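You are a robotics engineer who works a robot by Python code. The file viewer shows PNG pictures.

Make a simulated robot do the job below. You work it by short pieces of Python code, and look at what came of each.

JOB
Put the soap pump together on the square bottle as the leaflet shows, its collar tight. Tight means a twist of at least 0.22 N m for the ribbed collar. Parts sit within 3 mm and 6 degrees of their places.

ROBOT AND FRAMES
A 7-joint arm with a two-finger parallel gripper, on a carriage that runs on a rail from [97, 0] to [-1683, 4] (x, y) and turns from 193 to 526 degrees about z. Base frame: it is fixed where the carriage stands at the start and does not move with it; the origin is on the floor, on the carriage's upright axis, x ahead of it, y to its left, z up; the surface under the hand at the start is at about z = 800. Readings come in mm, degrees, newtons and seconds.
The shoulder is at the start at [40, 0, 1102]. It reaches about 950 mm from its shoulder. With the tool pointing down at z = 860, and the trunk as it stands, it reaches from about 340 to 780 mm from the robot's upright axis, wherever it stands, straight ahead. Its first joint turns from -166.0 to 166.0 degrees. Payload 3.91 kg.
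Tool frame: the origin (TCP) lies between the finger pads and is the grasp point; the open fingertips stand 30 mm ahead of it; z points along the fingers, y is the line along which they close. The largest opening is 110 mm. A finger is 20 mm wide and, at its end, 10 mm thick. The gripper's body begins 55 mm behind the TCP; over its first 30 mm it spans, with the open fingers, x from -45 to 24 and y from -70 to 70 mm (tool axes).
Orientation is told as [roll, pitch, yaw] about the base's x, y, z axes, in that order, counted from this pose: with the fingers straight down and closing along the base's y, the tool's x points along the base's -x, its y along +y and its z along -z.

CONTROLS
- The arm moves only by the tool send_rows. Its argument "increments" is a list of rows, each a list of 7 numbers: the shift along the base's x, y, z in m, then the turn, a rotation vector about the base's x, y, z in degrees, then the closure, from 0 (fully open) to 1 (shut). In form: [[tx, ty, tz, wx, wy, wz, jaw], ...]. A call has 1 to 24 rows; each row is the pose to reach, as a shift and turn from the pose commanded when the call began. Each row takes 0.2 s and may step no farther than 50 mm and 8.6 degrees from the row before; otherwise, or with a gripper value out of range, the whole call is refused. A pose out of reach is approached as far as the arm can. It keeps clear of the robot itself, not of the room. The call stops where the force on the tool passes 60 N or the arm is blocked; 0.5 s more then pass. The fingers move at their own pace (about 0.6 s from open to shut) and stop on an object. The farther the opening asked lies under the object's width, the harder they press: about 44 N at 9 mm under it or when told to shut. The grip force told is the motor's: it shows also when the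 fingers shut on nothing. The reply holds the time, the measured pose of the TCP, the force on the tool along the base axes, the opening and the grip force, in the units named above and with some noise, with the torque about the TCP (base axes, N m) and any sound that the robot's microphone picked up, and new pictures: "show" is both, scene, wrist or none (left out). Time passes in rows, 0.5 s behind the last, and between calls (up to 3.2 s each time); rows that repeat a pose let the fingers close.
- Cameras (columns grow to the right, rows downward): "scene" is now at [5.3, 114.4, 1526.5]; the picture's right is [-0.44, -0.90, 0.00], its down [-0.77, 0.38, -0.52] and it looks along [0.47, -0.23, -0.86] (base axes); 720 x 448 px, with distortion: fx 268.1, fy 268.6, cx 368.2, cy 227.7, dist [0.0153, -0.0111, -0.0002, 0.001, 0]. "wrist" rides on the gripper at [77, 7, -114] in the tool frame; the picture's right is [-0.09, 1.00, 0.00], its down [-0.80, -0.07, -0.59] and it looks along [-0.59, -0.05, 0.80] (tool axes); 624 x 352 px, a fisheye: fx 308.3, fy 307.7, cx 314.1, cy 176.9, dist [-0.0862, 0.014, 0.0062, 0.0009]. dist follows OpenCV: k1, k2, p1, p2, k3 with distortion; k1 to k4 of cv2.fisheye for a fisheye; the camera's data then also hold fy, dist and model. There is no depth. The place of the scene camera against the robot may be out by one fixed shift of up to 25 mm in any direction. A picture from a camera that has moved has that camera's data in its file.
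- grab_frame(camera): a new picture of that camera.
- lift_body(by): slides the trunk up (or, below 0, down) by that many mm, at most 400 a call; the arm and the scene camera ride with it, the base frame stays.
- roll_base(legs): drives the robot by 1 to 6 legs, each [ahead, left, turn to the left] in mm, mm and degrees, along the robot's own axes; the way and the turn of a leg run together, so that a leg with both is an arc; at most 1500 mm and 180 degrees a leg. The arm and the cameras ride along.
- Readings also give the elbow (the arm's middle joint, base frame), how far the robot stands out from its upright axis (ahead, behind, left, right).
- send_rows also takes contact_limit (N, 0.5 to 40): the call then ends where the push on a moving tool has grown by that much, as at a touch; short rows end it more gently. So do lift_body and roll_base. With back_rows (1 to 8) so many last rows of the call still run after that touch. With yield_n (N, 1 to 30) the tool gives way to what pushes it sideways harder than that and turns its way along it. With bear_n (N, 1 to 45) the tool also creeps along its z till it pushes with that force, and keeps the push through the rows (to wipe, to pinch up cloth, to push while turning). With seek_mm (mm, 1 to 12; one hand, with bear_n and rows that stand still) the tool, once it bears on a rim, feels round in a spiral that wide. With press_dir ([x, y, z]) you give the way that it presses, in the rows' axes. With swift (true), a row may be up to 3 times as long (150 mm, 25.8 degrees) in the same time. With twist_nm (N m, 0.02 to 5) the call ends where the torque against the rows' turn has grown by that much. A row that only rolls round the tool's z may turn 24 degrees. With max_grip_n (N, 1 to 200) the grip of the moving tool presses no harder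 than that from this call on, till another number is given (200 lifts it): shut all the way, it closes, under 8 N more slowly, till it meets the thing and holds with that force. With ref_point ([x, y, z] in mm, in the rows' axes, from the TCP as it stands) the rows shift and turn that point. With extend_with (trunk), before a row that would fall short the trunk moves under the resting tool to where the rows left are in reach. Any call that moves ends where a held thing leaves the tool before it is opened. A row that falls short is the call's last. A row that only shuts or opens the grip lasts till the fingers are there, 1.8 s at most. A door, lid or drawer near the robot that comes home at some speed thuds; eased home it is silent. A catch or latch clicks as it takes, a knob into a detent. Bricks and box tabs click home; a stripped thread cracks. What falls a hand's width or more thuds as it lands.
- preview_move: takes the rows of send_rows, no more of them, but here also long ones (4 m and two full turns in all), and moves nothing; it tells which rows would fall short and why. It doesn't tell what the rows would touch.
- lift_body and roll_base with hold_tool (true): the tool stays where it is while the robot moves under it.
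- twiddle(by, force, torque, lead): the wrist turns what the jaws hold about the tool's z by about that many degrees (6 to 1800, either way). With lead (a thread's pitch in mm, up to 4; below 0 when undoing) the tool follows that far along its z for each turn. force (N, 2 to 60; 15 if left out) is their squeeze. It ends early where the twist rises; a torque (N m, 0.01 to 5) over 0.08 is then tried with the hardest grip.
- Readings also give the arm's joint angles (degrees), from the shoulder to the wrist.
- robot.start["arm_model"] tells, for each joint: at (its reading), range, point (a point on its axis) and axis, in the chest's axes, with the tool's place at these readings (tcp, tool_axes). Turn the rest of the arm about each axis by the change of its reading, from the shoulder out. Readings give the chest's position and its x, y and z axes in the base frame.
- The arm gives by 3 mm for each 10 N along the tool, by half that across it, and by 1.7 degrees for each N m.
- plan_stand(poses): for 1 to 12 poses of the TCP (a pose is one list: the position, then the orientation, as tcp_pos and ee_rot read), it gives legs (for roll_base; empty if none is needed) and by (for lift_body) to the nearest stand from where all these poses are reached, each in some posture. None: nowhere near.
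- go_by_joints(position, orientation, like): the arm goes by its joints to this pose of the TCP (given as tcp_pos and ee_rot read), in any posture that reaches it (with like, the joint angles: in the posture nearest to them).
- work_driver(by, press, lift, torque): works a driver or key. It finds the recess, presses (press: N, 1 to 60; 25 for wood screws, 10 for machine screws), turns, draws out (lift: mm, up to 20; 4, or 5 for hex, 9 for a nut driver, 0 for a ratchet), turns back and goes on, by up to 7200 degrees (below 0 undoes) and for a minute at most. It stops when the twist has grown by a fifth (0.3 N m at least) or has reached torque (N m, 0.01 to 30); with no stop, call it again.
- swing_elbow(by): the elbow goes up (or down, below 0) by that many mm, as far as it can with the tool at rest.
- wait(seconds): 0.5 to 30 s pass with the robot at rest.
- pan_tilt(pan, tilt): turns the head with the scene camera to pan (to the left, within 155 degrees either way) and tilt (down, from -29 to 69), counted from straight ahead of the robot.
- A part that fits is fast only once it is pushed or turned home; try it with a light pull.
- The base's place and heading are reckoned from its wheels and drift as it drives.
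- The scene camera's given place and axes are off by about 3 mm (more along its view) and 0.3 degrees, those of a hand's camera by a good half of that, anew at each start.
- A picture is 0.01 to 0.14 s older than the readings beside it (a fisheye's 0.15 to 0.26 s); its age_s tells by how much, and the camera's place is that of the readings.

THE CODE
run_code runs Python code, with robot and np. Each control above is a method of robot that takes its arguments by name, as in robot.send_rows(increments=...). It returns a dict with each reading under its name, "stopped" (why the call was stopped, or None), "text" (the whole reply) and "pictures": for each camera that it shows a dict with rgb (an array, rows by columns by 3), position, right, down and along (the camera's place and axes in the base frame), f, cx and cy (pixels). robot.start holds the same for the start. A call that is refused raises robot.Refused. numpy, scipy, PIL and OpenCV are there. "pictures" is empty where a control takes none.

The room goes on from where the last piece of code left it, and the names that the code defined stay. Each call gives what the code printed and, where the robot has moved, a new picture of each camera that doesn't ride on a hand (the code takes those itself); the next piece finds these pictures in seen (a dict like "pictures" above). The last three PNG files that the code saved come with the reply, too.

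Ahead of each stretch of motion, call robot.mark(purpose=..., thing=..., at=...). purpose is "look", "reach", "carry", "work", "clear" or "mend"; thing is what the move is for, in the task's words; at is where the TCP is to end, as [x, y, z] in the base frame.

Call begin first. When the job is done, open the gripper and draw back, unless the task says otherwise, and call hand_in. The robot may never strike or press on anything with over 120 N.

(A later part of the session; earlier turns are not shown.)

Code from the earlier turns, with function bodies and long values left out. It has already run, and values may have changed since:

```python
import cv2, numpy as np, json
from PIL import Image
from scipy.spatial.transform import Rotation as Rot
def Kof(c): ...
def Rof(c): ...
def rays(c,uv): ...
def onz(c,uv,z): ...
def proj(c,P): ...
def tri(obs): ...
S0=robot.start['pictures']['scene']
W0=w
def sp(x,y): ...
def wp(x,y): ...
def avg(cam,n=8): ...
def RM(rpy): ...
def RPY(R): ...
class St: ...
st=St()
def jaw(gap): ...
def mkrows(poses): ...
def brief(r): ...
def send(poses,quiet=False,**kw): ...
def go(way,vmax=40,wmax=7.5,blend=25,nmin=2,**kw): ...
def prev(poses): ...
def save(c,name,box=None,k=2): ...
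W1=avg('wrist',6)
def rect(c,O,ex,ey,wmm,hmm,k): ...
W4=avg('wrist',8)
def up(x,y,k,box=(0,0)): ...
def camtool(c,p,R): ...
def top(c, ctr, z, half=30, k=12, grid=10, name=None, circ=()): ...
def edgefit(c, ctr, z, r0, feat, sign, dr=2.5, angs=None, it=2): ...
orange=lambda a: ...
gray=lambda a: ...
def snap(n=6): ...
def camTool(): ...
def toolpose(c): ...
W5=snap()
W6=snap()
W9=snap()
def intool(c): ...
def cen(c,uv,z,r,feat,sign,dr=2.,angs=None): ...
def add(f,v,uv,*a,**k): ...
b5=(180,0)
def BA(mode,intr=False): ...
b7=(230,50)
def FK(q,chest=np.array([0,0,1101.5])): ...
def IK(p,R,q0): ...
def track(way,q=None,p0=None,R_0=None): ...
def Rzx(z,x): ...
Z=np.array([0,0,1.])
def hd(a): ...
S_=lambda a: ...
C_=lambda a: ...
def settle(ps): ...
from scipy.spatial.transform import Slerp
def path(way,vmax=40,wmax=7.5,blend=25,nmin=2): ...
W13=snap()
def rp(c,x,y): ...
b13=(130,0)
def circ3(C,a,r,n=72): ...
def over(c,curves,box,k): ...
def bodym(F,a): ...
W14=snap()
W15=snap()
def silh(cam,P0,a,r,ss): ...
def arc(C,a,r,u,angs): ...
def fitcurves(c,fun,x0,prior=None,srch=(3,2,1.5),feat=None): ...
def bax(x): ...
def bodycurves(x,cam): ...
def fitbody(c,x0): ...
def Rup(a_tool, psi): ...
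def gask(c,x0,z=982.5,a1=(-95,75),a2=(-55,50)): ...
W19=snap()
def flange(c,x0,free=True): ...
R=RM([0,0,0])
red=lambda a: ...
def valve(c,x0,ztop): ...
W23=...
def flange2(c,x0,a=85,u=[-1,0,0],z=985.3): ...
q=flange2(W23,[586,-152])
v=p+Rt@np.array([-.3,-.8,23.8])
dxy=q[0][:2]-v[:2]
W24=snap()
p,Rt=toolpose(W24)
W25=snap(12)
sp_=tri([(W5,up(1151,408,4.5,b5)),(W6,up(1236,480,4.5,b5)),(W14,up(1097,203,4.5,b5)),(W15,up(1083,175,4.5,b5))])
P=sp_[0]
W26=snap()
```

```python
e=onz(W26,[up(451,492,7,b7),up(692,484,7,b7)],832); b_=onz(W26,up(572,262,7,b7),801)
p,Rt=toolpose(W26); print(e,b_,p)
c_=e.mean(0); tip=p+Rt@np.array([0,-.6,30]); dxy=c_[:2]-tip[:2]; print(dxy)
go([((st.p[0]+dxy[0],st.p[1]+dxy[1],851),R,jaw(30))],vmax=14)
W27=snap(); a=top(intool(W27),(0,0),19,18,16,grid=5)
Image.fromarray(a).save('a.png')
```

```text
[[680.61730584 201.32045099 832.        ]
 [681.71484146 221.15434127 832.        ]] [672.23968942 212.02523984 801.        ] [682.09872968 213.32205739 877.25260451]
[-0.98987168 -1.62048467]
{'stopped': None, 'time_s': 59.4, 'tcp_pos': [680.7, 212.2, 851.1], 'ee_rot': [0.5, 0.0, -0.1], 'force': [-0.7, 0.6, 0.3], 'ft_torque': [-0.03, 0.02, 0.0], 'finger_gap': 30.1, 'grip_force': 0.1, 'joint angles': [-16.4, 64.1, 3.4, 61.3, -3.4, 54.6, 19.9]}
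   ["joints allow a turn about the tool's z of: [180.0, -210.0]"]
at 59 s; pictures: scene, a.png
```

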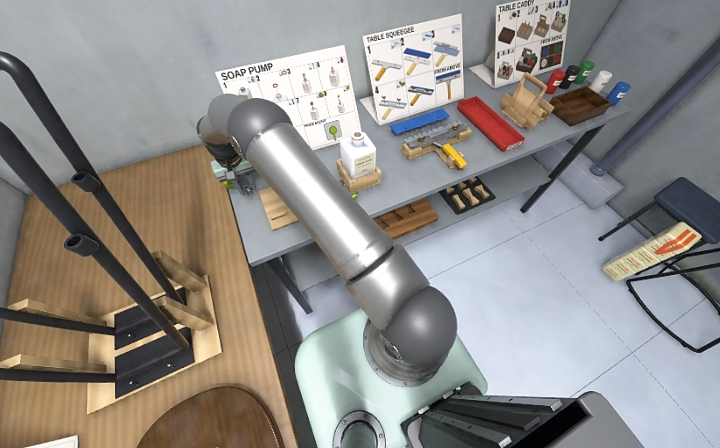

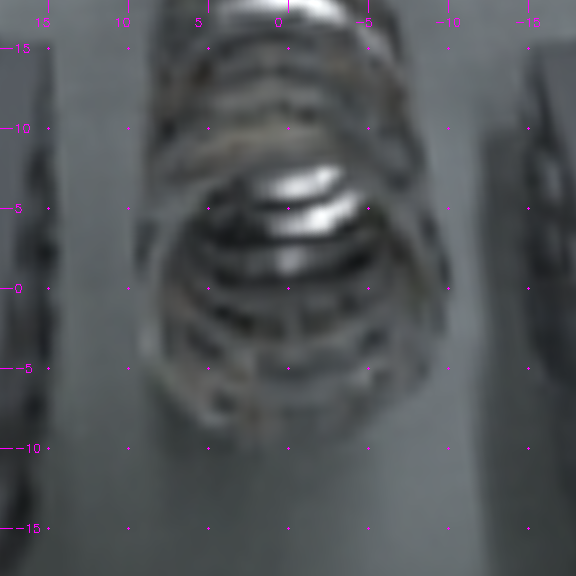

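```python
r=send([(st.p,R,jaw(8))],max_grip_n=5)
W28=snap(); a=top(intool(W28),(5,0),19,22,14,grid=5)
if 15<r['finger_gap']<22:
    robot.mark(purpose='carry',thing='spring',at=[585.5,-152,1018])
    go([((678,205,900),R,None),((600,-60,1058),R,None),((585.3,-152,1048),R,None)],vmax=38)
    W29=snap(); b=top(intool(W29),(5,0),19,22,14,grid=5)
    Image.fromarray(np.hstack([a,b])).save('b.png'); save(W29,'a.png',(230,50,400,200),7)
    print(toolpose(W29)[0])
else: Image.fromarray(a).save('b.png')
```

```text
{'stopped': None, 'time_s': 60.6, 'tcp_pos': [681.2, 211.9, 851.1], 'ee_rot': [0.2, -0.2, 0.0], 'force': [-0.7, -0.2, -0.8], 'ft_torque': [-0.02, 0.0, 0.02], 'finger_gap': 19.6, 'grip_force': 5.0, 'joint angles': [-16.4, 64.2, 3.4, 61.1, -3.4, 54.7, 19.8]}
   ['mean force: [0.2, 0.19, 0.19]', "joints allow a turn about the tool's z of: [180.0, -210.0]"]
{'stopped': None, 'time_s': 64.1, 'tcp_pos': [585.0, -153.3, 1046.8], 'ee_rot': [0.4, 0.0, 0.0], 'force': [0.6, 0.0, 0.4], 'ft_torque': [0.01, -0.01, 0.0], 'finger_gap': 19.6, 'grip_force': 4.8, 'joint angles': [16.9, 32.6, 1.6, 87.7, -0.6, 59.8, -15.3]}
   ["joints allow a turn about the tool's z of: [230.0, -200.0]"]
[ 584.51414182 -153.15684509 1046.49717093]
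at 64 s; pictures: scene, b.png, a.png
```

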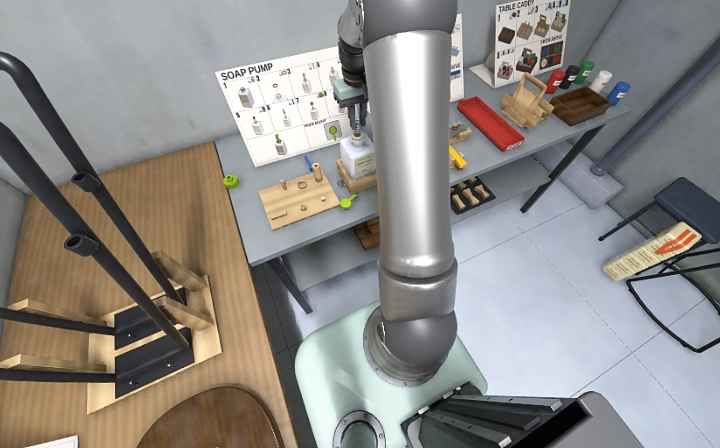

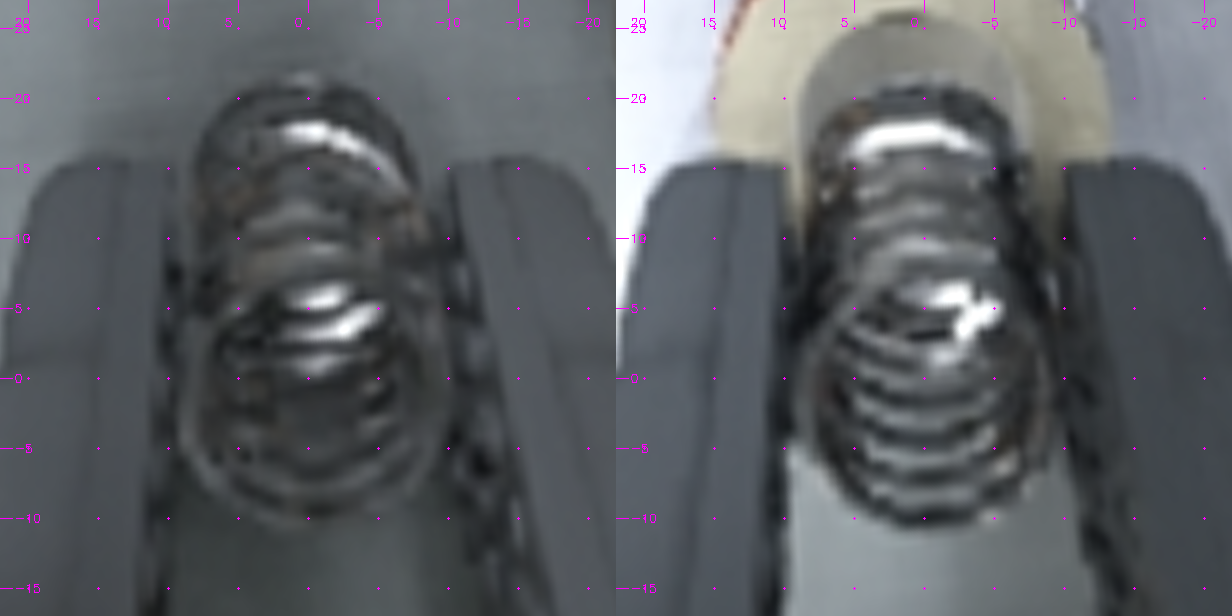

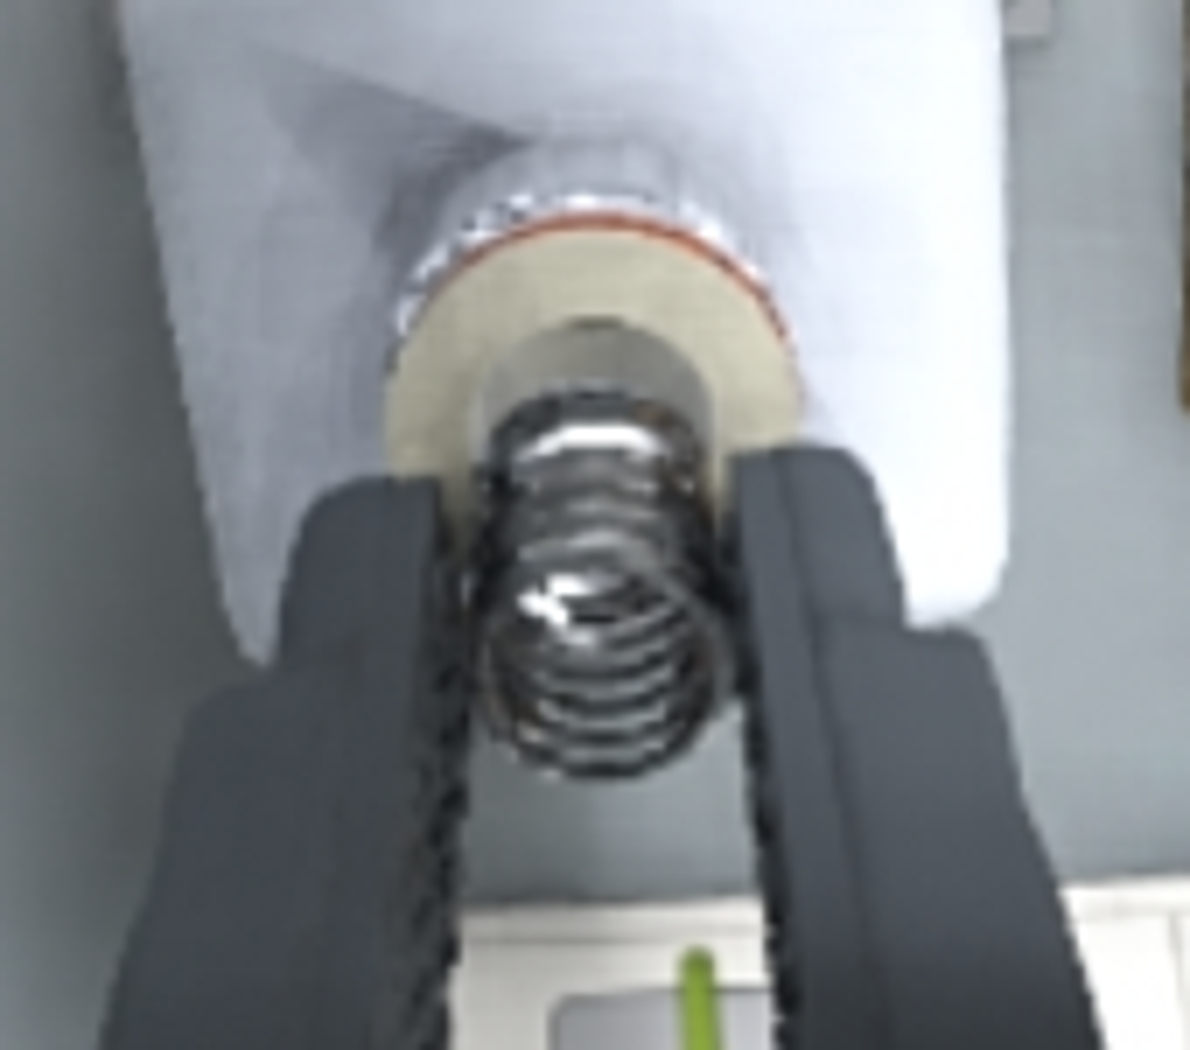

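```python
ct=intool(W29)
f=lambda x:[arc(np.array([x[0],x[1],50.2]),Z,9.75,[1,0,0],range(-70,71,7))]
sb=fitcurves(ct,f,[-.5,-.5],feat=gray);print(sb)
q=flange2(W29,[585.5,-152]);print(q)
p,Rt=toolpose(W29); v=p+Rt@np.array([sb[0][0],sb[0][1],51]);print(v)
dxy=q[0][:2]-v[:2];print(dxy)
if np.abs(dxy).max()<3:
    x,y=st.p[:2]+dxy
    r=send([((x,y,z),R,st.j) for z in (1045,1041,1038,1035,1031,1026,1022,1019,1018)],contact_limit=2.5)
    W30=snap(); save(W30,'a.png',(230,50,400,200),7)
```

```text
(array([-1.66019091, -0.72140102]), 0.5, 21, 21)
(array([ 585.80323525, -153.62407337,   11.08817763]), 0.18, 34, 35)
[ 586.2256359  -153.63752088  995.49602984]
[-0.42240066  0.01344751]
{'stopped': None, 'time_s': 66.1, 'tcp_pos': [584.9, -150.9, 1017.0], 'ee_rot': [0.4, 0.0, 0.0], 'force': [0.3, -0.3, 0.2], 'ft_torque': [0.04, 0.01, -0.01], 'finger_gap': 19.6, 'grip_force': 5.1, 'joint angles': [16.6, 34.5, 1.5, 89.5, -0.6, 56.1, -15.0]}
   ["joints allow a turn about the tool's z of: [230.0, -200.0]"]
at 66 s; pictures: scene, a.png
```

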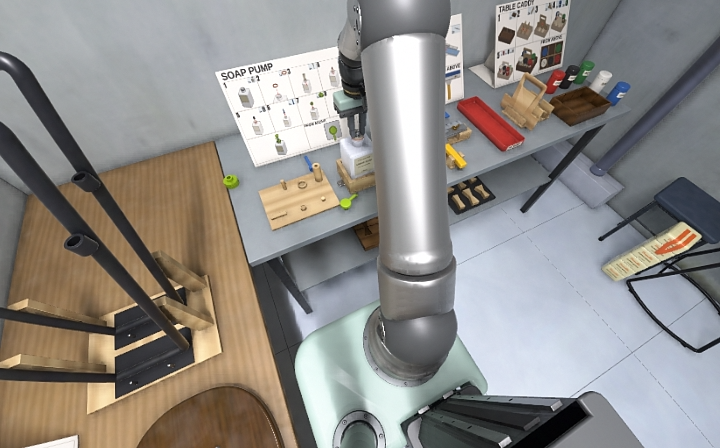

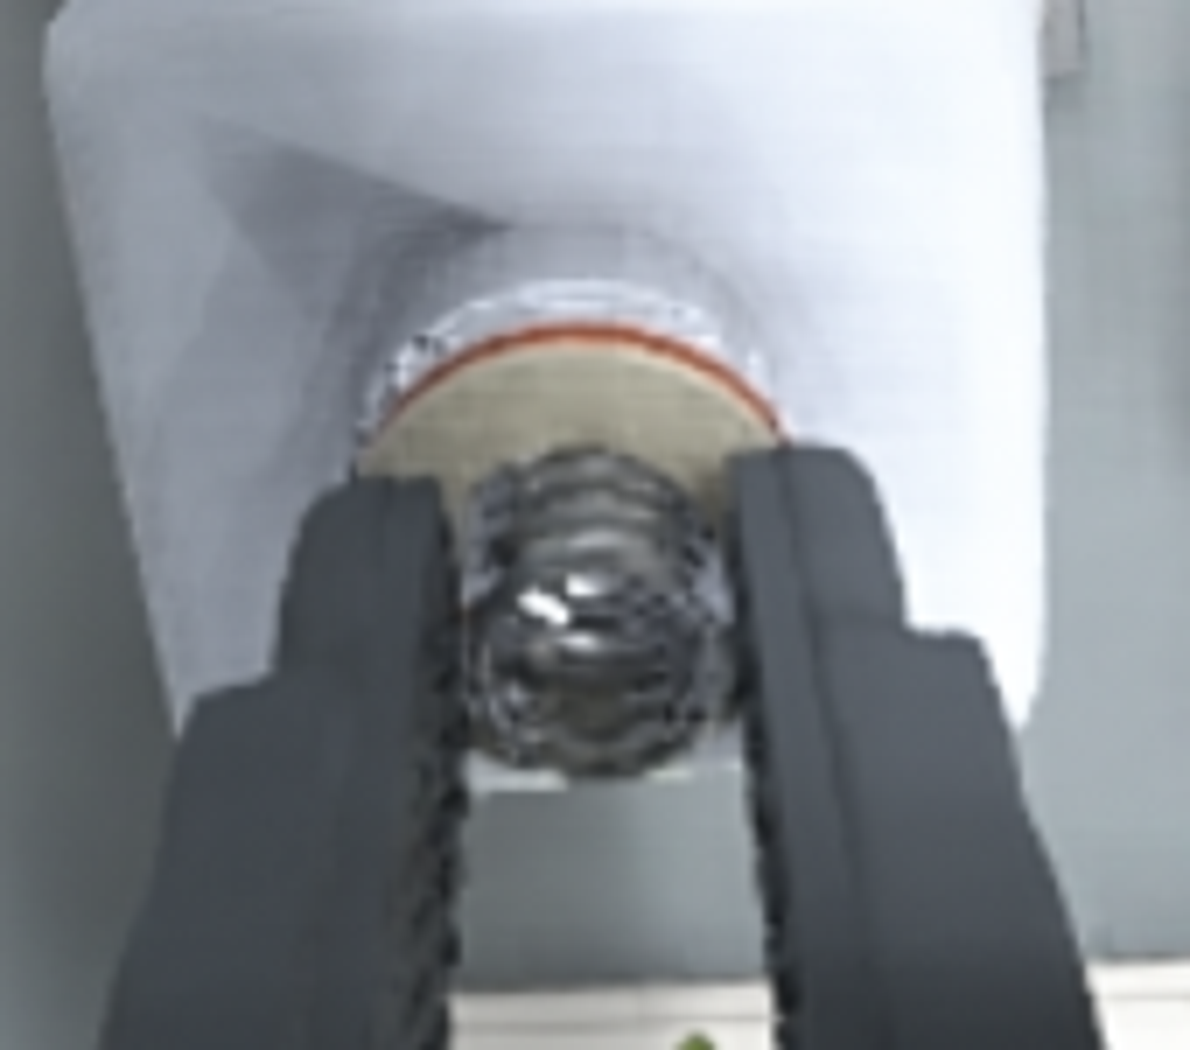

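```python
robot.mark(purpose='clear',thing='spring',at=[648,-152,1035])
send([(st.p,R,jaw(25))])
go([((594,-153,1034),R,jaw(28)),((646,-155,1035),R,jaw(30))],vmax=25,blend=12)
W31=snap(12); save(W31,'a.png',(270,0,370,70),12)
blue=lambda a:a[...,2]-a[...,0]
pa=tri([(W4,up(460,286,2.5)),(W9,up(1089,543,4.5,b5)),(W13,up(1070,558,3.5,b13)),(W19,up(622,280,6,b7))])
pb=tri([(W4,up(503,418,2.5)),(W9,up(1069,743,4.5,b5)),(W13,up(1273,494,3.5,b13)),(W19,up(886,167,6,b7))]);print(pa,pb,np.linalg.norm(pa[0]-pb[0]))
Image.fromarray(np.hstack([top(c,(715,-20),808,55,5) for c in (W4,W9,W31)])).save('b.png')
```

```text
{'stopped': None, 'time_s': 66.7, 'tcp_pos': [584.8, -150.8, 1017.0], 'ee_rot': [0.4, 0.0, 0.0], 'force': [-0.7, 0.3, -0.7], 'ft_torque': [-0.01, 0.01, 0.01], 'finger_gap': 25.5, 'grip_force': 0.0, 'joint angles': [16.6, 34.5, 1.5, 89.5, -0.6, 56.1, -15.0]}
   ['mean force: [-0.17, 0.02, -0.35]', "joints allow a turn about the tool's z of: [230.0, -200.0]"]
{'stopped': None, 'time_s': 68.5, 'tcp_pos': [647.1, -154.2, 1035.0], 'ee_rot': [0.4, -0.1, 0.0], 'force': [0.3, 0.7, 0.2], 'ft_torque': [-0.03, 0.0, 0.0], 'finger_gap': 29.8, 'grip_force': 0.1, 'joint angles': [15.2, 42.3, 1.5, 72.6, -0.8, 65.1, -13.7]}
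   ["joints allow a turn about the tool's z of: [210.0, -180.0]"]
(array([682. , -14.4, 810.3]), [0.6, 1.6, 1.4, 2.4]) (array([755.5, -14.5, 806.2]), [2.3, 0.2, 1.5, 1.7]) 73.61433284354345
at 69 s; pictures: scene, a.png, b.png
```

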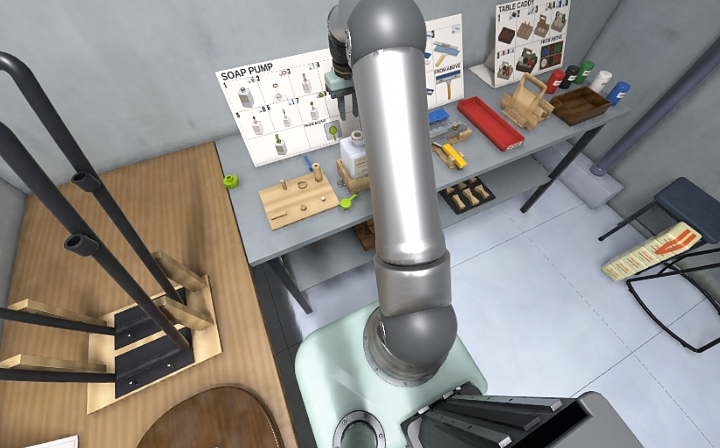

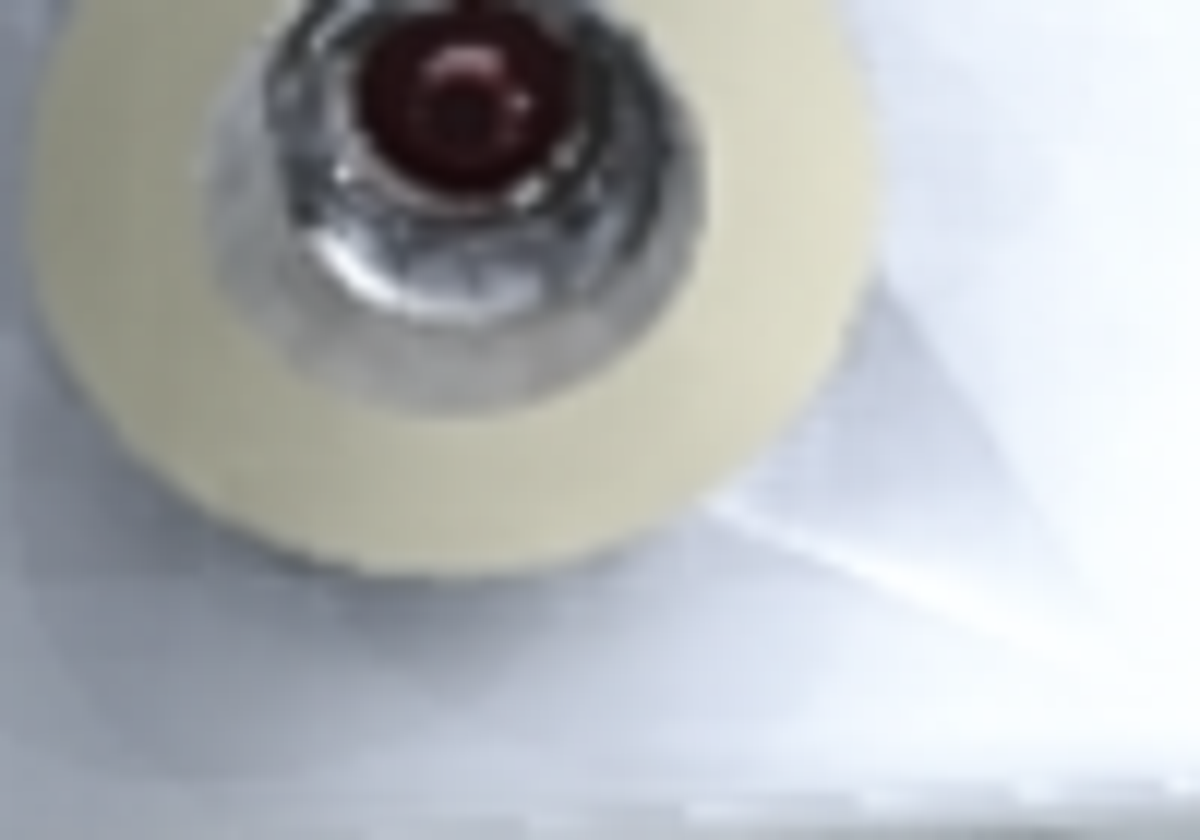

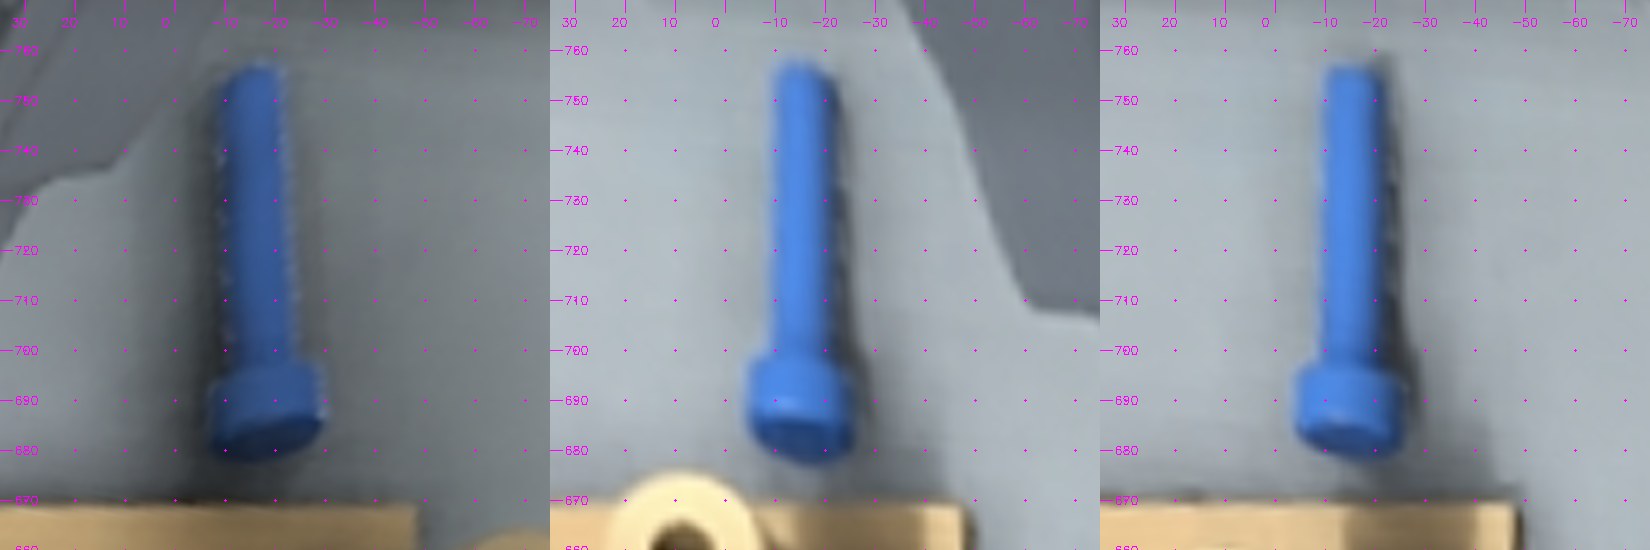

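```python
print(onz(W1,[wp(532,270),wp(981,264)],801).round(1),onz(W4,[up(205,470,2.5),up(891,443,2.5)],801).round(1),onz(W9,[up(440,826,4.5,b5),up(1340,786,4.5,b5)],801).round(1))
print(tri([(S0,np.array(sp(720,75))),(W0,wp(0,0))])[0]*0)
S0c=dict(S0);S0c['position']=S0['position']-[20,13,0]
print(tri([(S0c,sp(77,214)),(W0,wp(1110,606))]))
HP=np.array([[x,y,z] for x in(-45,-10,24) for y in(-70,-35,0,35,70) for z in(-55,-85,-120)]+[[x,y,z] for x in(55,80,105) for y in(-25,7,40) for z in(-90,-115,-140)]+[[55*C_(a),55*S_(a),z] for a in range(0,360,45) for z in(-150,-205,-250)],float)
def clear(p,Rr,extra=None):
    P=p+(HP if extra is None else np.vstack([HP,extra]))@Rr.T
    box=lambda lo,hi:np.linalg.norm(np.maximum(0,np.maximum(np.array(lo)-P,P-np.array(hi))),axis=1).min()
    lf=((784-P[:,0])*C_(30)+(P[:,2]-801)*S_(30))[P[:,2]<1110]
    return [round(float(v)) for v in(box([541,-196,800],[630,-108,960]),box([566,-171,960],[605,-133,987]),box([616,-35,800],[645,-6,878]),lf.min() if len(lf) else 999,P[:,2].min()-800)]
Rq=RM([0,13,0]); Gq=np.array([738,-15.7,806.9]); pq=Gq-Rq[:,2]*26
print(pq,clear(pq,Rq))
at=Rq.T@(hd(0)*C_(4)-Z*S_(4)); print(at)
Rf=Rup(at,55); pf=np.array([585.7,-152,985.5+56+12])-Rf[:,2]*26
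sl2=Slerp([0,1],Rot.from_matrix([Rq,Rf]))
track([(pq-Rq[:,2]*60,Rq),(pq,Rq),(pq+[-10,0,90],Rq),((640,-110,1100),sl2(.6).as_matrix()),(pf,Rf),(pf-[0,0,35],Rf)])
sv=(st.p,st.R);st.p,st.R=pq,Rq
for p,Rr,j in path([(pq+[-12,0,80],sl2(.03).as_matrix(),None),((645,-110,1085),sl2(.55).as_matrix(),None),(pf+[0,0,10],sl2(.95).as_matrix(),None),(pf,Rf,None)]): print(p.round(),clear(p,Rr),(p+Rr@(np.array([0,0,26])-at*56)).round())
print(clear(pf-[0,0,36],Rf))
st.p,st.R=sv
```

```text
[[ 769.7 -254.5  801. ]
 [ 788.1  169.9  801. ]] [[ 773.5 -262.6  801. ]
 [ 788.3  164.7  801. ]] [[ 774.4 -220.1  801. ]
 [ 786.    99.8  801. ]]
[ 0. -0.  0.]
(array([ 939.2,  157.8, 1066.6]), [1.2, 1.2])
[743.84872741 -15.7        832.23362168] [74, 110, 68, 23, 76]
[-0.98768834  0.         -0.15643447]
[757. -16. 891.] [ 0. 13.  0.] [ 2. 85.  4. 12. -4. 94. -1.] 16.2
[744. -16. 832.] [ 0. 13.  0.] [  3.  90.  19.  12. -19.  91.   1.] 14.9
[734. -16. 922.] [ 0. 13.  0.] [  5.  78.  22.  23. -21.  94.   3.] 5.9
[ 640 -110 1100] [ 16. -43.  23.] [ 65.  48.  66.  94.  -4.  38. -45.] 0.0
[ 571. -173. 1058.] [  0. -81.  55.] [ 87.  88.  86. 100.  -7.  43. -86.] 0.0
[ 571. -173. 1023.] [  0. -81.  55.] [ 87.  91.  84.  99.  -9.  43. -89.] 0.0
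[741. -16. 848.] [72, 106, 82, 34, 92] [680. -16. 826.]
[736. -16. 882.] [75, 101, 100, 55, 126] [675. -16. 859.]
[729. -20. 916.] [84, 95, 118, 80, 161] [669. -21. 891.]
[717. -32. 941.] [79, 77, 130, 104, 188] [660. -34. 909.]
[705. -44. 965.] [77, 68, 145, 129, 209] [652. -48. 927.]
[694. -57. 988.] [82, 67, 165, 153, 226] [645. -61. 945.]
[ 682.  -70. 1012.] [91, 74, 186, 178, 244] [638. -74. 963.]
[ 670.  -83. 1036.] [104, 82, 208, 202, 261] [632. -86. 982.]
[ 658.  -96. 1059.] [116, 91, 230, 242, 276] [ 626.  -98. 1002.]
[ 646. -109. 1079.] [120, 101, 250, 272, 279] [ 621. -109. 1019.]
[ 633. -120. 1082.] [108, 97, 254, 279, 266] [ 614. -118. 1020.]
[ 620. -131. 1079.] [95, 94, 254, 279, 247] [ 608. -126. 1015.]
[ 607. -143. 1076.] [87, 95, 256, 286, 229] [ 601. -134. 1011.]
[ 594. -154. 1073.] [81, 92, 259, 289, 212] [ 594. -142. 1009.]
[ 580. -165. 1070.] [79, 90, 263, 292, 196] [ 587. -150. 1007.]
[ 572. -172. 1065.] [76, 87, 263, 291, 181] [ 584. -153. 1003.]
[ 571. -173. 1059.] [71, 81, 258, 286, 171] [ 585. -152.  999.]
[ 571. -173. 1058.] [70, 80, 257, 284, 168] [ 586. -152.  998.]
[53, 60, 235, 266, 132]
at 69 s; pictures: none, as the robot has not moved
```

```python
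Rq=RM([0,8,0]); Gq=np.array([727,-15.7,807.6]); pq=Gq-Rq[:,2]*24.8
print(pq,clear(pq,Rq),(pq+Rq@[-10,0,30]))
at=Rq.T@(hd(0)*C_(4)-Z*S_(4))
for psi in(35,55):
    Rf=Rup(at,psi); pf=np.array([585.7,-152,985.5+45+12])-Rf[:,2]*25
    sl2=Slerp([0,1],Rot.from_matrix([Rq,Rf]))
    W_=[(pq+[0,0,50],Rq,0),(pq,Rq,0),(pq+[-10,0,90],Rq,0),((640,-110,1085),sl2(.55).as_matrix(),0),(pf,Rf,0),(pf-[0,0,35],Rf,0)]
    track(W_); prev(W_); print(clear(pf-[0,0,36],Rf))
```

```text
[730.4514929 -15.7       832.1586481] [68, 100, 58, 41, 80] [736.17898056 -15.7        801.05887503]
[730. -16. 882.] [0. 8. 0.] [ 2. 71.  1. 41. -1. 76. -1.] 0.0
[730. -16. 832.] [0. 8. 0.] [ 2. 76.  1. 39. -2. 72. -1.] 0.0
[720. -16. 922.] [0. 8. 0.] [ 2. 65.  1. 47. -1. 76. -1.] 0.0
[ 640 -110 1085] [ 10. -43.  12.] [ 54.  33.  45. 103.  24.  22. -57.] 0.0
[ 565. -166. 1044.] [  0. -86.  35.] [  94.   90.   83.  116.    7.   13. -100.] 0.0
[ 565. -166. 1009.] [  0. -86.  35.] [  94.   94.   81.  115.    5.   14. -103.] 0.0
every row is in reach
[36, 55, 206, 288, 110]
[730. -16. 882.] [0. 8. 0.] [ 2. 71.  1. 41. -1. 76. -1.] 0.0
[730. -16. 832.] [0. 8. 0.] [ 2. 76.  1. 39. -2. 72. -1.] 0.0
[720. -16. 922.] [0. 8. 0.] [ 2. 65.  1. 47. -1. 76. -1.] 0.0
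[ 640 -110 1085] [ 16. -43.  19.] [ 54.  37.  43.  96.  27.  36. -66.] 0.0
[ 571. -172. 1044.] [ -0. -86.  55.] [  84.   75.   69.   99.   29.   47. -117.] 0.0
[ 571. -172. 1009.] [ -0. -86.  55.] [  83.   78.   67.   98.   27.   47. -120.] 0.0
every row is in reach
[36, 55, 224, 256, 110]
at 69 s; pictures: scene
```

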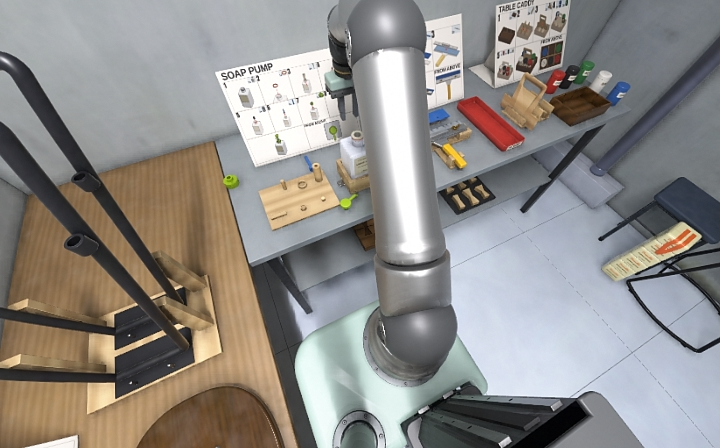

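```python
robot.mark(purpose='reach',thing='piston',at=pq.round().tolist())
go([((700,-45,985),RM([0,5,0]),None),((727,-15.7,920),Rq,None),(pq+[0,0,32],Rq,jaw(26))],vmax=34)
W32=snap(); save(W32,'a.png',(230,10,400,200),6); print(toolpose(W32)[0])
def pax(x): return np.array([C_(x[3])*C_(x[4]),C_(x[3])*S_(x[4]),S_(x[3])])
def pcurves(x,cam,tip=True):
    B=x[:3];a=pax(x);u=cam-B
    cv=[arc(B,a,x[5],u,range(75,286,10)),arc(B+a*x[7],a,x[5],u,list(range(-75,-40,8))),arc(B+a*x[7],a,x[5],u,list(range(43,78,8)))]+silh(cam,B,a,x[5],np.linspace(2,9,4))+silh(cam,B,a,x[6],np.linspace(20,68,14))
    if tip: cv.append(arc(B+a*x[8],a,x[6],u,range(-50,51,15)))
    return cv
f=lambda x:pcurves(x,W32['position'])
xp,*q=fitcurves(W32,f,[682,-15.5,810.3,-4,0,10.25,5.75,11,73.5],prior=[9,9,.05,.1,9,1,1,1,3],srch=(4,3,2,1.5));print(xp.round(2),q)
Image.fromarray(over(W32,f(xp),(270,10,370,170),8)).save('b.png')
```

```text
{'stopped': None, 'time_s': 71.0, 'tcp_pos': [731.6, -14.7, 862.9], 'ee_rot': [0.3, 7.7, 0.1], 'force': [-0.3, 0.9, 0.3], 'ft_torque': [0.03, -0.02, 0.0], 'finger_gap': 25.4, 'grip_force': 0.2, 'joint angles': [1.7, 72.8, 1.5, 41.0, -1.5, 73.9, -0.8]}
   ["joints allow a turn about the tool's z of: [180.0, -180.0]"]
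[730.52021808 -13.28607434 863.45972806]
[ 6.8301e+02 -1.3890e+01  8.1030e+02 -4.0000e+00  5.2000e-01  1.0160e+01
  5.8700e+00  9.4600e+00  7.1780e+01] [0.22, 73, 75]
at 71 s; pictures: scene, a.png, b.png
```

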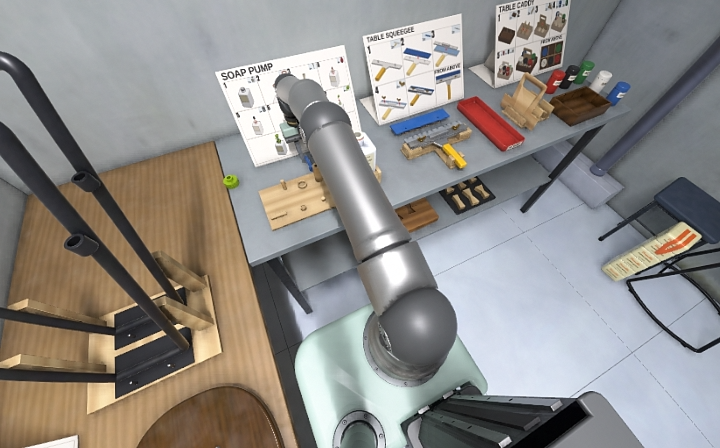

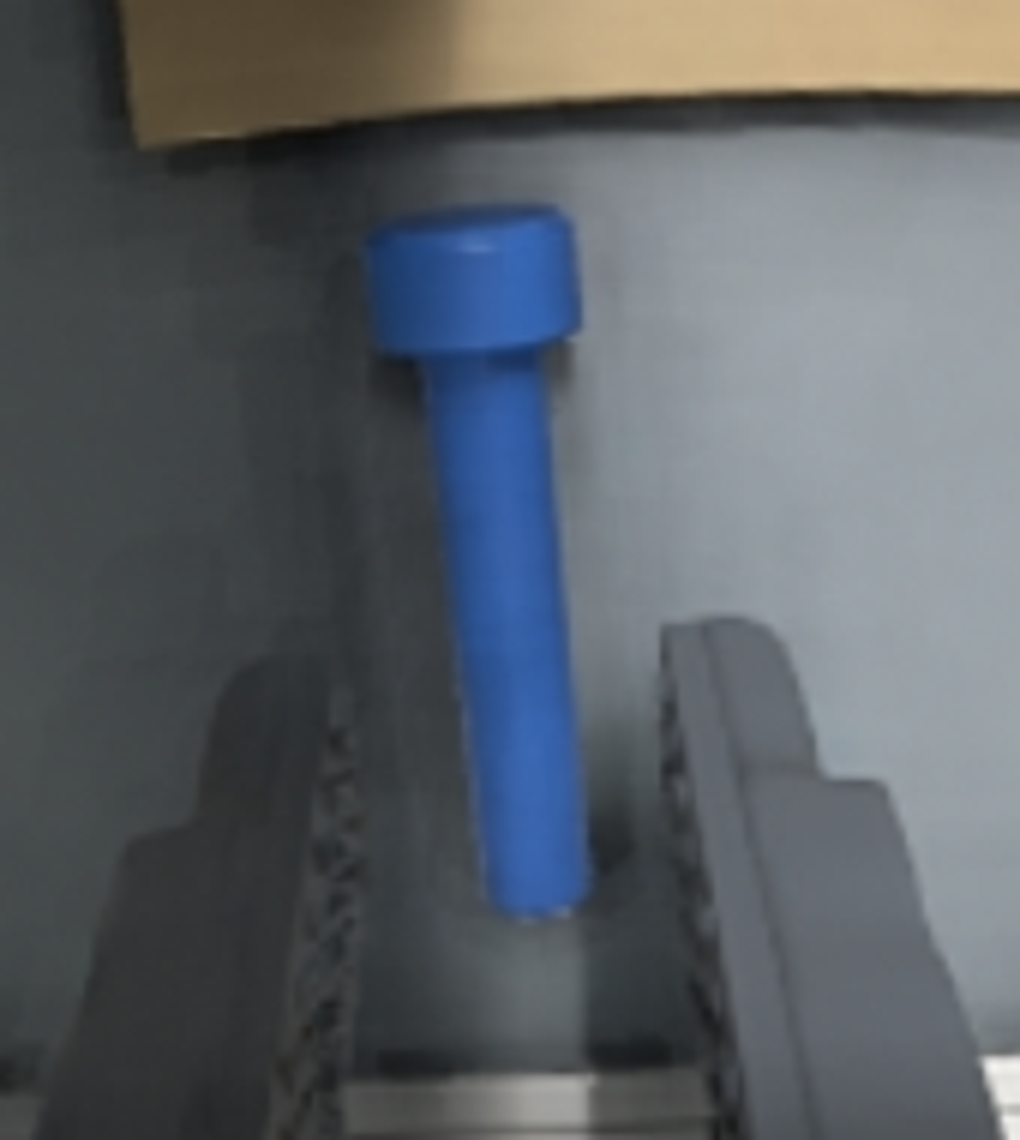

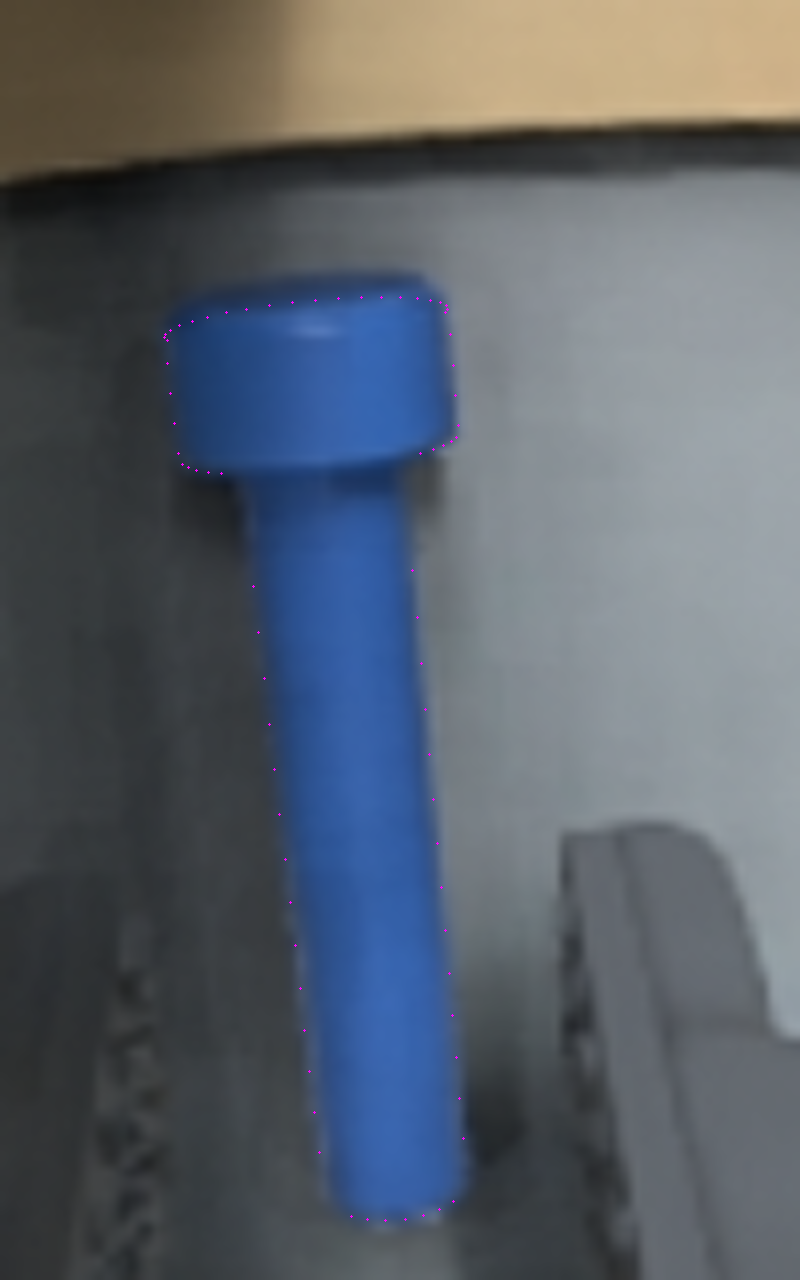

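```python
x,y=st.p[0]-.5,st.p[1]+.3
r=send([((x,y,z),Rq,jaw(24)) for z in (859,854,849,844,839.5,836,834,832.5,831,829.5,828,826.5,825)],contact_limit=3)
W33=snap()
if r['stopped']:
    r=send([(st.p,st.R,0.99)],max_grip_n=25)
W34=snap(); save(W34,'a.png',(230,10,400,200),6); print(toolpose(W34)[0])
```

```text
{'stopped': "stopped in row 12: the force on the tool changed by as much as was asked; the commanded pose now lies on the row's line, as far along as the tool got", 'time_s': 73.9, 'tcp_pos': [730.7, -15.0, 830.2], 'ee_rot': [0.3, 7.7, 0.1], 'force': [-0.3, 0.6, 0.6], 'ft_torque': [0.0, -0.02, 0.02], 'finger_gap': 23.5, 'grip_force': 0.1, 'joint angles': [1.7, 75.9, 1.5, 39.9, -1.5, 71.9, -0.8]}
   ["joints allow a turn about the tool's z of: [180.0, -180.0]", "stopped in row 12: the force on the tool changed by as much as was asked; the commanded pose now lies on the row's line, as far along as the tool got"]
{'stopped': None, 'time_s': 75.0, 'tcp_pos': [730.7, -16.3, 831.2], 'ee_rot': [0.3, 7.7, 0.1], 'force': [0.2, -0.1, 0.2], 'ft_torque': [-0.01, -0.01, 0.0], 'finger_gap': 10.6, 'grip_force': 22.9, 'joint angles': [1.7, 75.6, 1.5, 40.4, -1.5, 71.6, -0.8]}
   ['mean force: [0.08, 0.04, 0.26]', "joints allow a turn about the tool's z of: [180.0, -180.0]"]
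[730.36512088 -14.38493627 831.31296526]
at 75 s; pictures: scene, a.png
```

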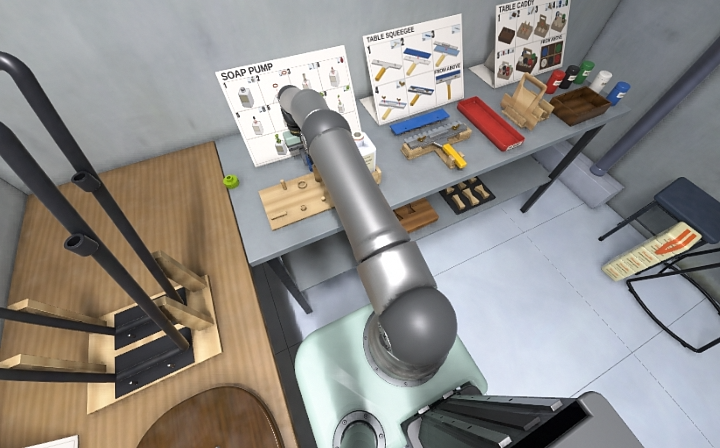

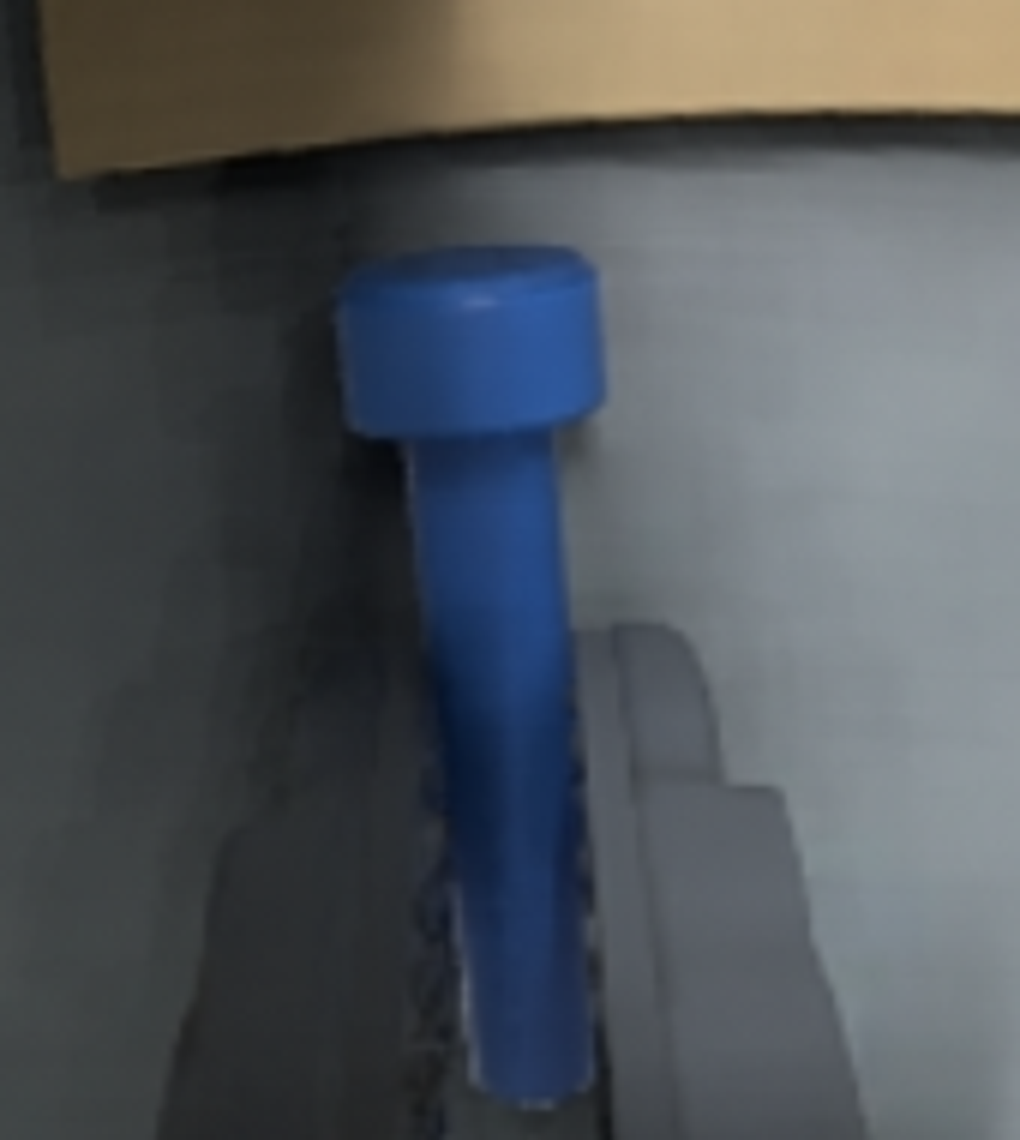

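```python
def pcurves2(x,cam):
    B=x[:3];a=pax(x);u=cam-B
    return [arc(B+a*.8,a,x[5],u,range(-70,71,10)),arc(B+a*x[7],a,x[5],u,list(range(-75,-40,8))),arc(B+a*x[7],a,x[5],u,list(range(43,78,8)))][1:]+silh(cam,B,a,x[5],np.linspace(2.5,9,6))+silh(cam,B,a,x[6],np.r_[np.linspace(16,32,8),np.linspace(60,70,4)])+[arc(B+a*x[8],a,x[6],u,range(-50,51,15))]+[arc(B,a,x[5]-.8,u,range(130,231,12))]
f=lambda x:pcurves2(x,W34['position'])
xp,*q=fitcurves(W34,f,[682.5,-14.5,811.0,-4,0,10.16,5.8,10.5,72.5],prior=[9,9,.02,.05,9,1,1,1,3],srch=(4,3,2,1.5));print(xp.round(2),q)
Image.fromarray(over(W34,f(xp),(270,35,370,205),7)).save('b.png')
p34,R34=toolpose(W34); Bt=R34.T@(xp[:3]-p34); at=R34.T@pax(xp); print(Bt,at); XP=xp.copy()
Rf=Rup(at,55); pf=np.array([585.7,-152,985.5+10])-Rf@Bt
robot.mark(purpose='carry',thing='piston',at=(pf-[0,0,33]).round().tolist())
sl2=Slerp([0,1],Rot.from_matrix([st.R,Rf]))
way=[(st.p+[-10,0,80],sl2(.03).as_matrix(),None),((645,-110,1075),sl2(.55).as_matrix(),None),(pf+[0,0,14],sl2(.95).as_matrix(),None),(pf,Rf,None)]
ps=path(way)
for p,Rr,j in ps: print(p.round(),clear(p,Rr),(p+Rr@Bt).round())
prev(ps)
```

```text
[ 6.8223e+02 -1.4480e+01  8.1100e+02 -4.0000e+00 -3.9000e-01  1.0400e+01
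  6.1200e+00  1.1820e+01  7.5710e+01] [0.22, 60, 62]
[45.02500759 -0.14383388 26.50117964] [-0.9979959  -0.00748144 -0.06283479]
[729. -15. 846.] [67, 97, 69, 50, 94] [681. -15. 825.]
[724. -15. 880.] [68, 93, 85, 71, 128] [677. -15. 858.]
[718. -19. 914.] [72, 86, 106, 94, 163] [671. -20. 891.]
[708. -31. 938.] [64, 68, 120, 117, 185] [664. -33. 910.]
[698. -44. 961.] [63, 55, 136, 140, 202] [657. -46. 927.]
[687. -57. 983.] [69, 51, 156, 162, 217] [651. -59. 946.]
[ 677.  -70. 1006.] [78, 56, 176, 184, 233] [645. -72. 964.]
[ 667.  -83. 1028.] [89, 63, 197, 207, 249] [639. -84. 984.]
[ 656.  -96. 1051.] [94, 72, 218, 229, 254] [ 634.  -96. 1003.]
[ 646. -109. 1070.] [97, 80, 237, 259, 257] [ 628. -107. 1020.]
[ 633. -120. 1072.] [85, 78, 240, 268, 243] [ 621. -116. 1021.]
[ 620. -131. 1069.] [73, 77, 240, 275, 224] [ 613. -125. 1017.]
[ 607. -142. 1065.] [66, 80, 242, 278, 206] [ 605. -133. 1014.]
[ 594. -152. 1062.] [61, 75, 245, 280, 189] [ 597. -141. 1011.]
[ 581. -163. 1059.] [62, 74, 249, 283, 174] [ 589. -149. 1009.]
[ 573. -170. 1052.] [62, 71, 248, 280, 158] [ 585. -153. 1004.]
[ 572. -171. 1044.] [59, 66, 243, 275, 147] [ 585. -152.  998.]
[ 572. -171. 1042.] [58, 64, 241, 273, 143] [ 586. -152.  995.]
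every row is in reach
at 75 s; pictures: scene, b.png
```

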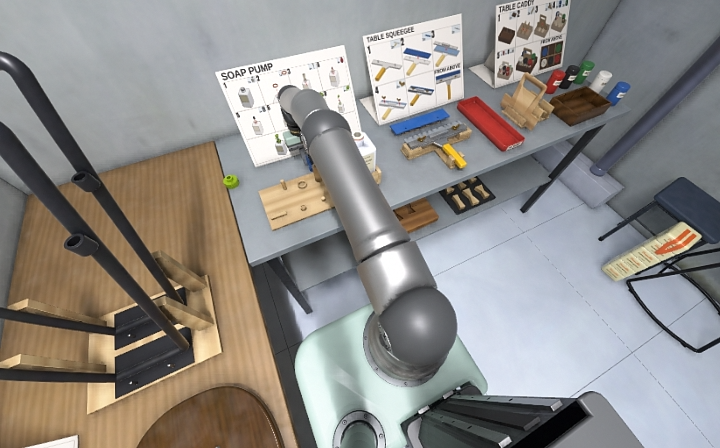

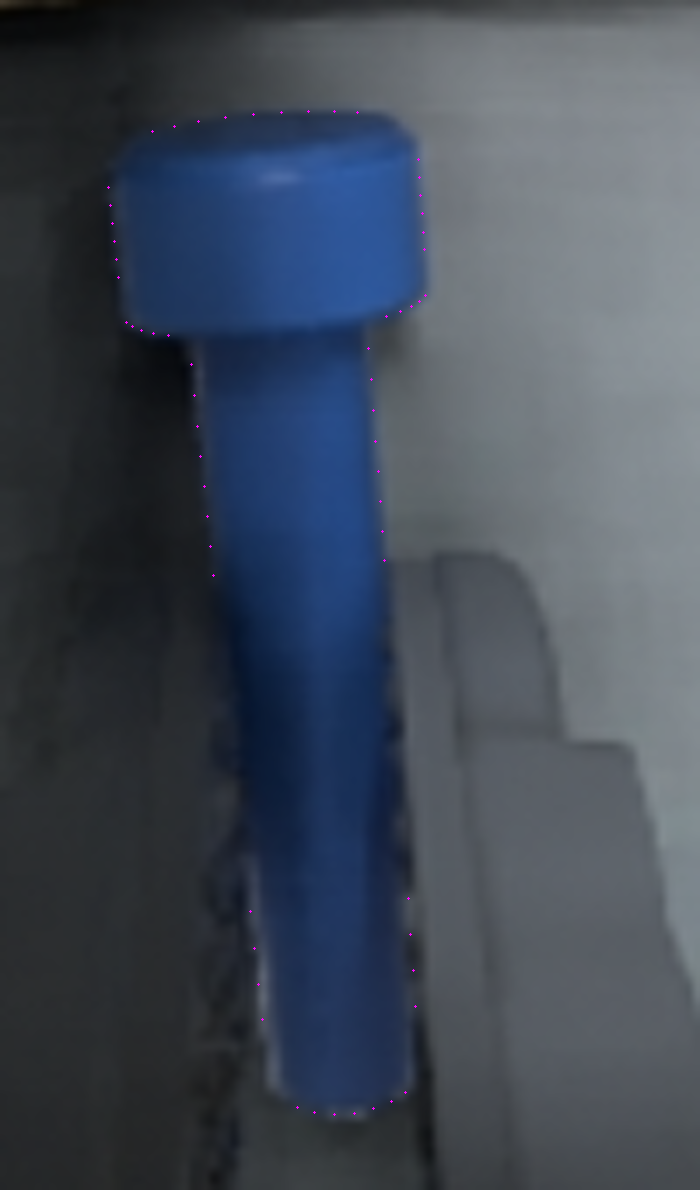

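```python
go(way)
W35=snap(10); save(W35,'a.png',(230,0,400,200),6); print(toolpose(W35)[0],st.p,RPY(st.R))
S5=avg('scene',16); save(S5,'b.png',(330,95,390,160),14)
```

```text
{'stopped': None, 'time_s': 79.0, 'tcp_pos': [571.2, -171.9, 1042.4], 'ee_rot': [-10.4, -85.9, 65.4], 'force': [-0.2, -0.5, 0.2], 'ft_torque': [0.01, 0.02, 0.01], 'finger_gap': 10.6, 'grip_force': 22.7, 'joint angles': [84.0, 76.1, 70.2, 99.4, 27.3, 46.1, -116.8]}
   ["joints allow a turn about the tool's z of: [310.0, -110.0]"]
[ 570.45580686 -170.20535842 1043.10881374] [ 571.75792865 -171.07213521 1042.09889294] [ -6.78997494 -86.37197861  61.80348237]
at 79 s; pictures: scene, a.png, b.png
```

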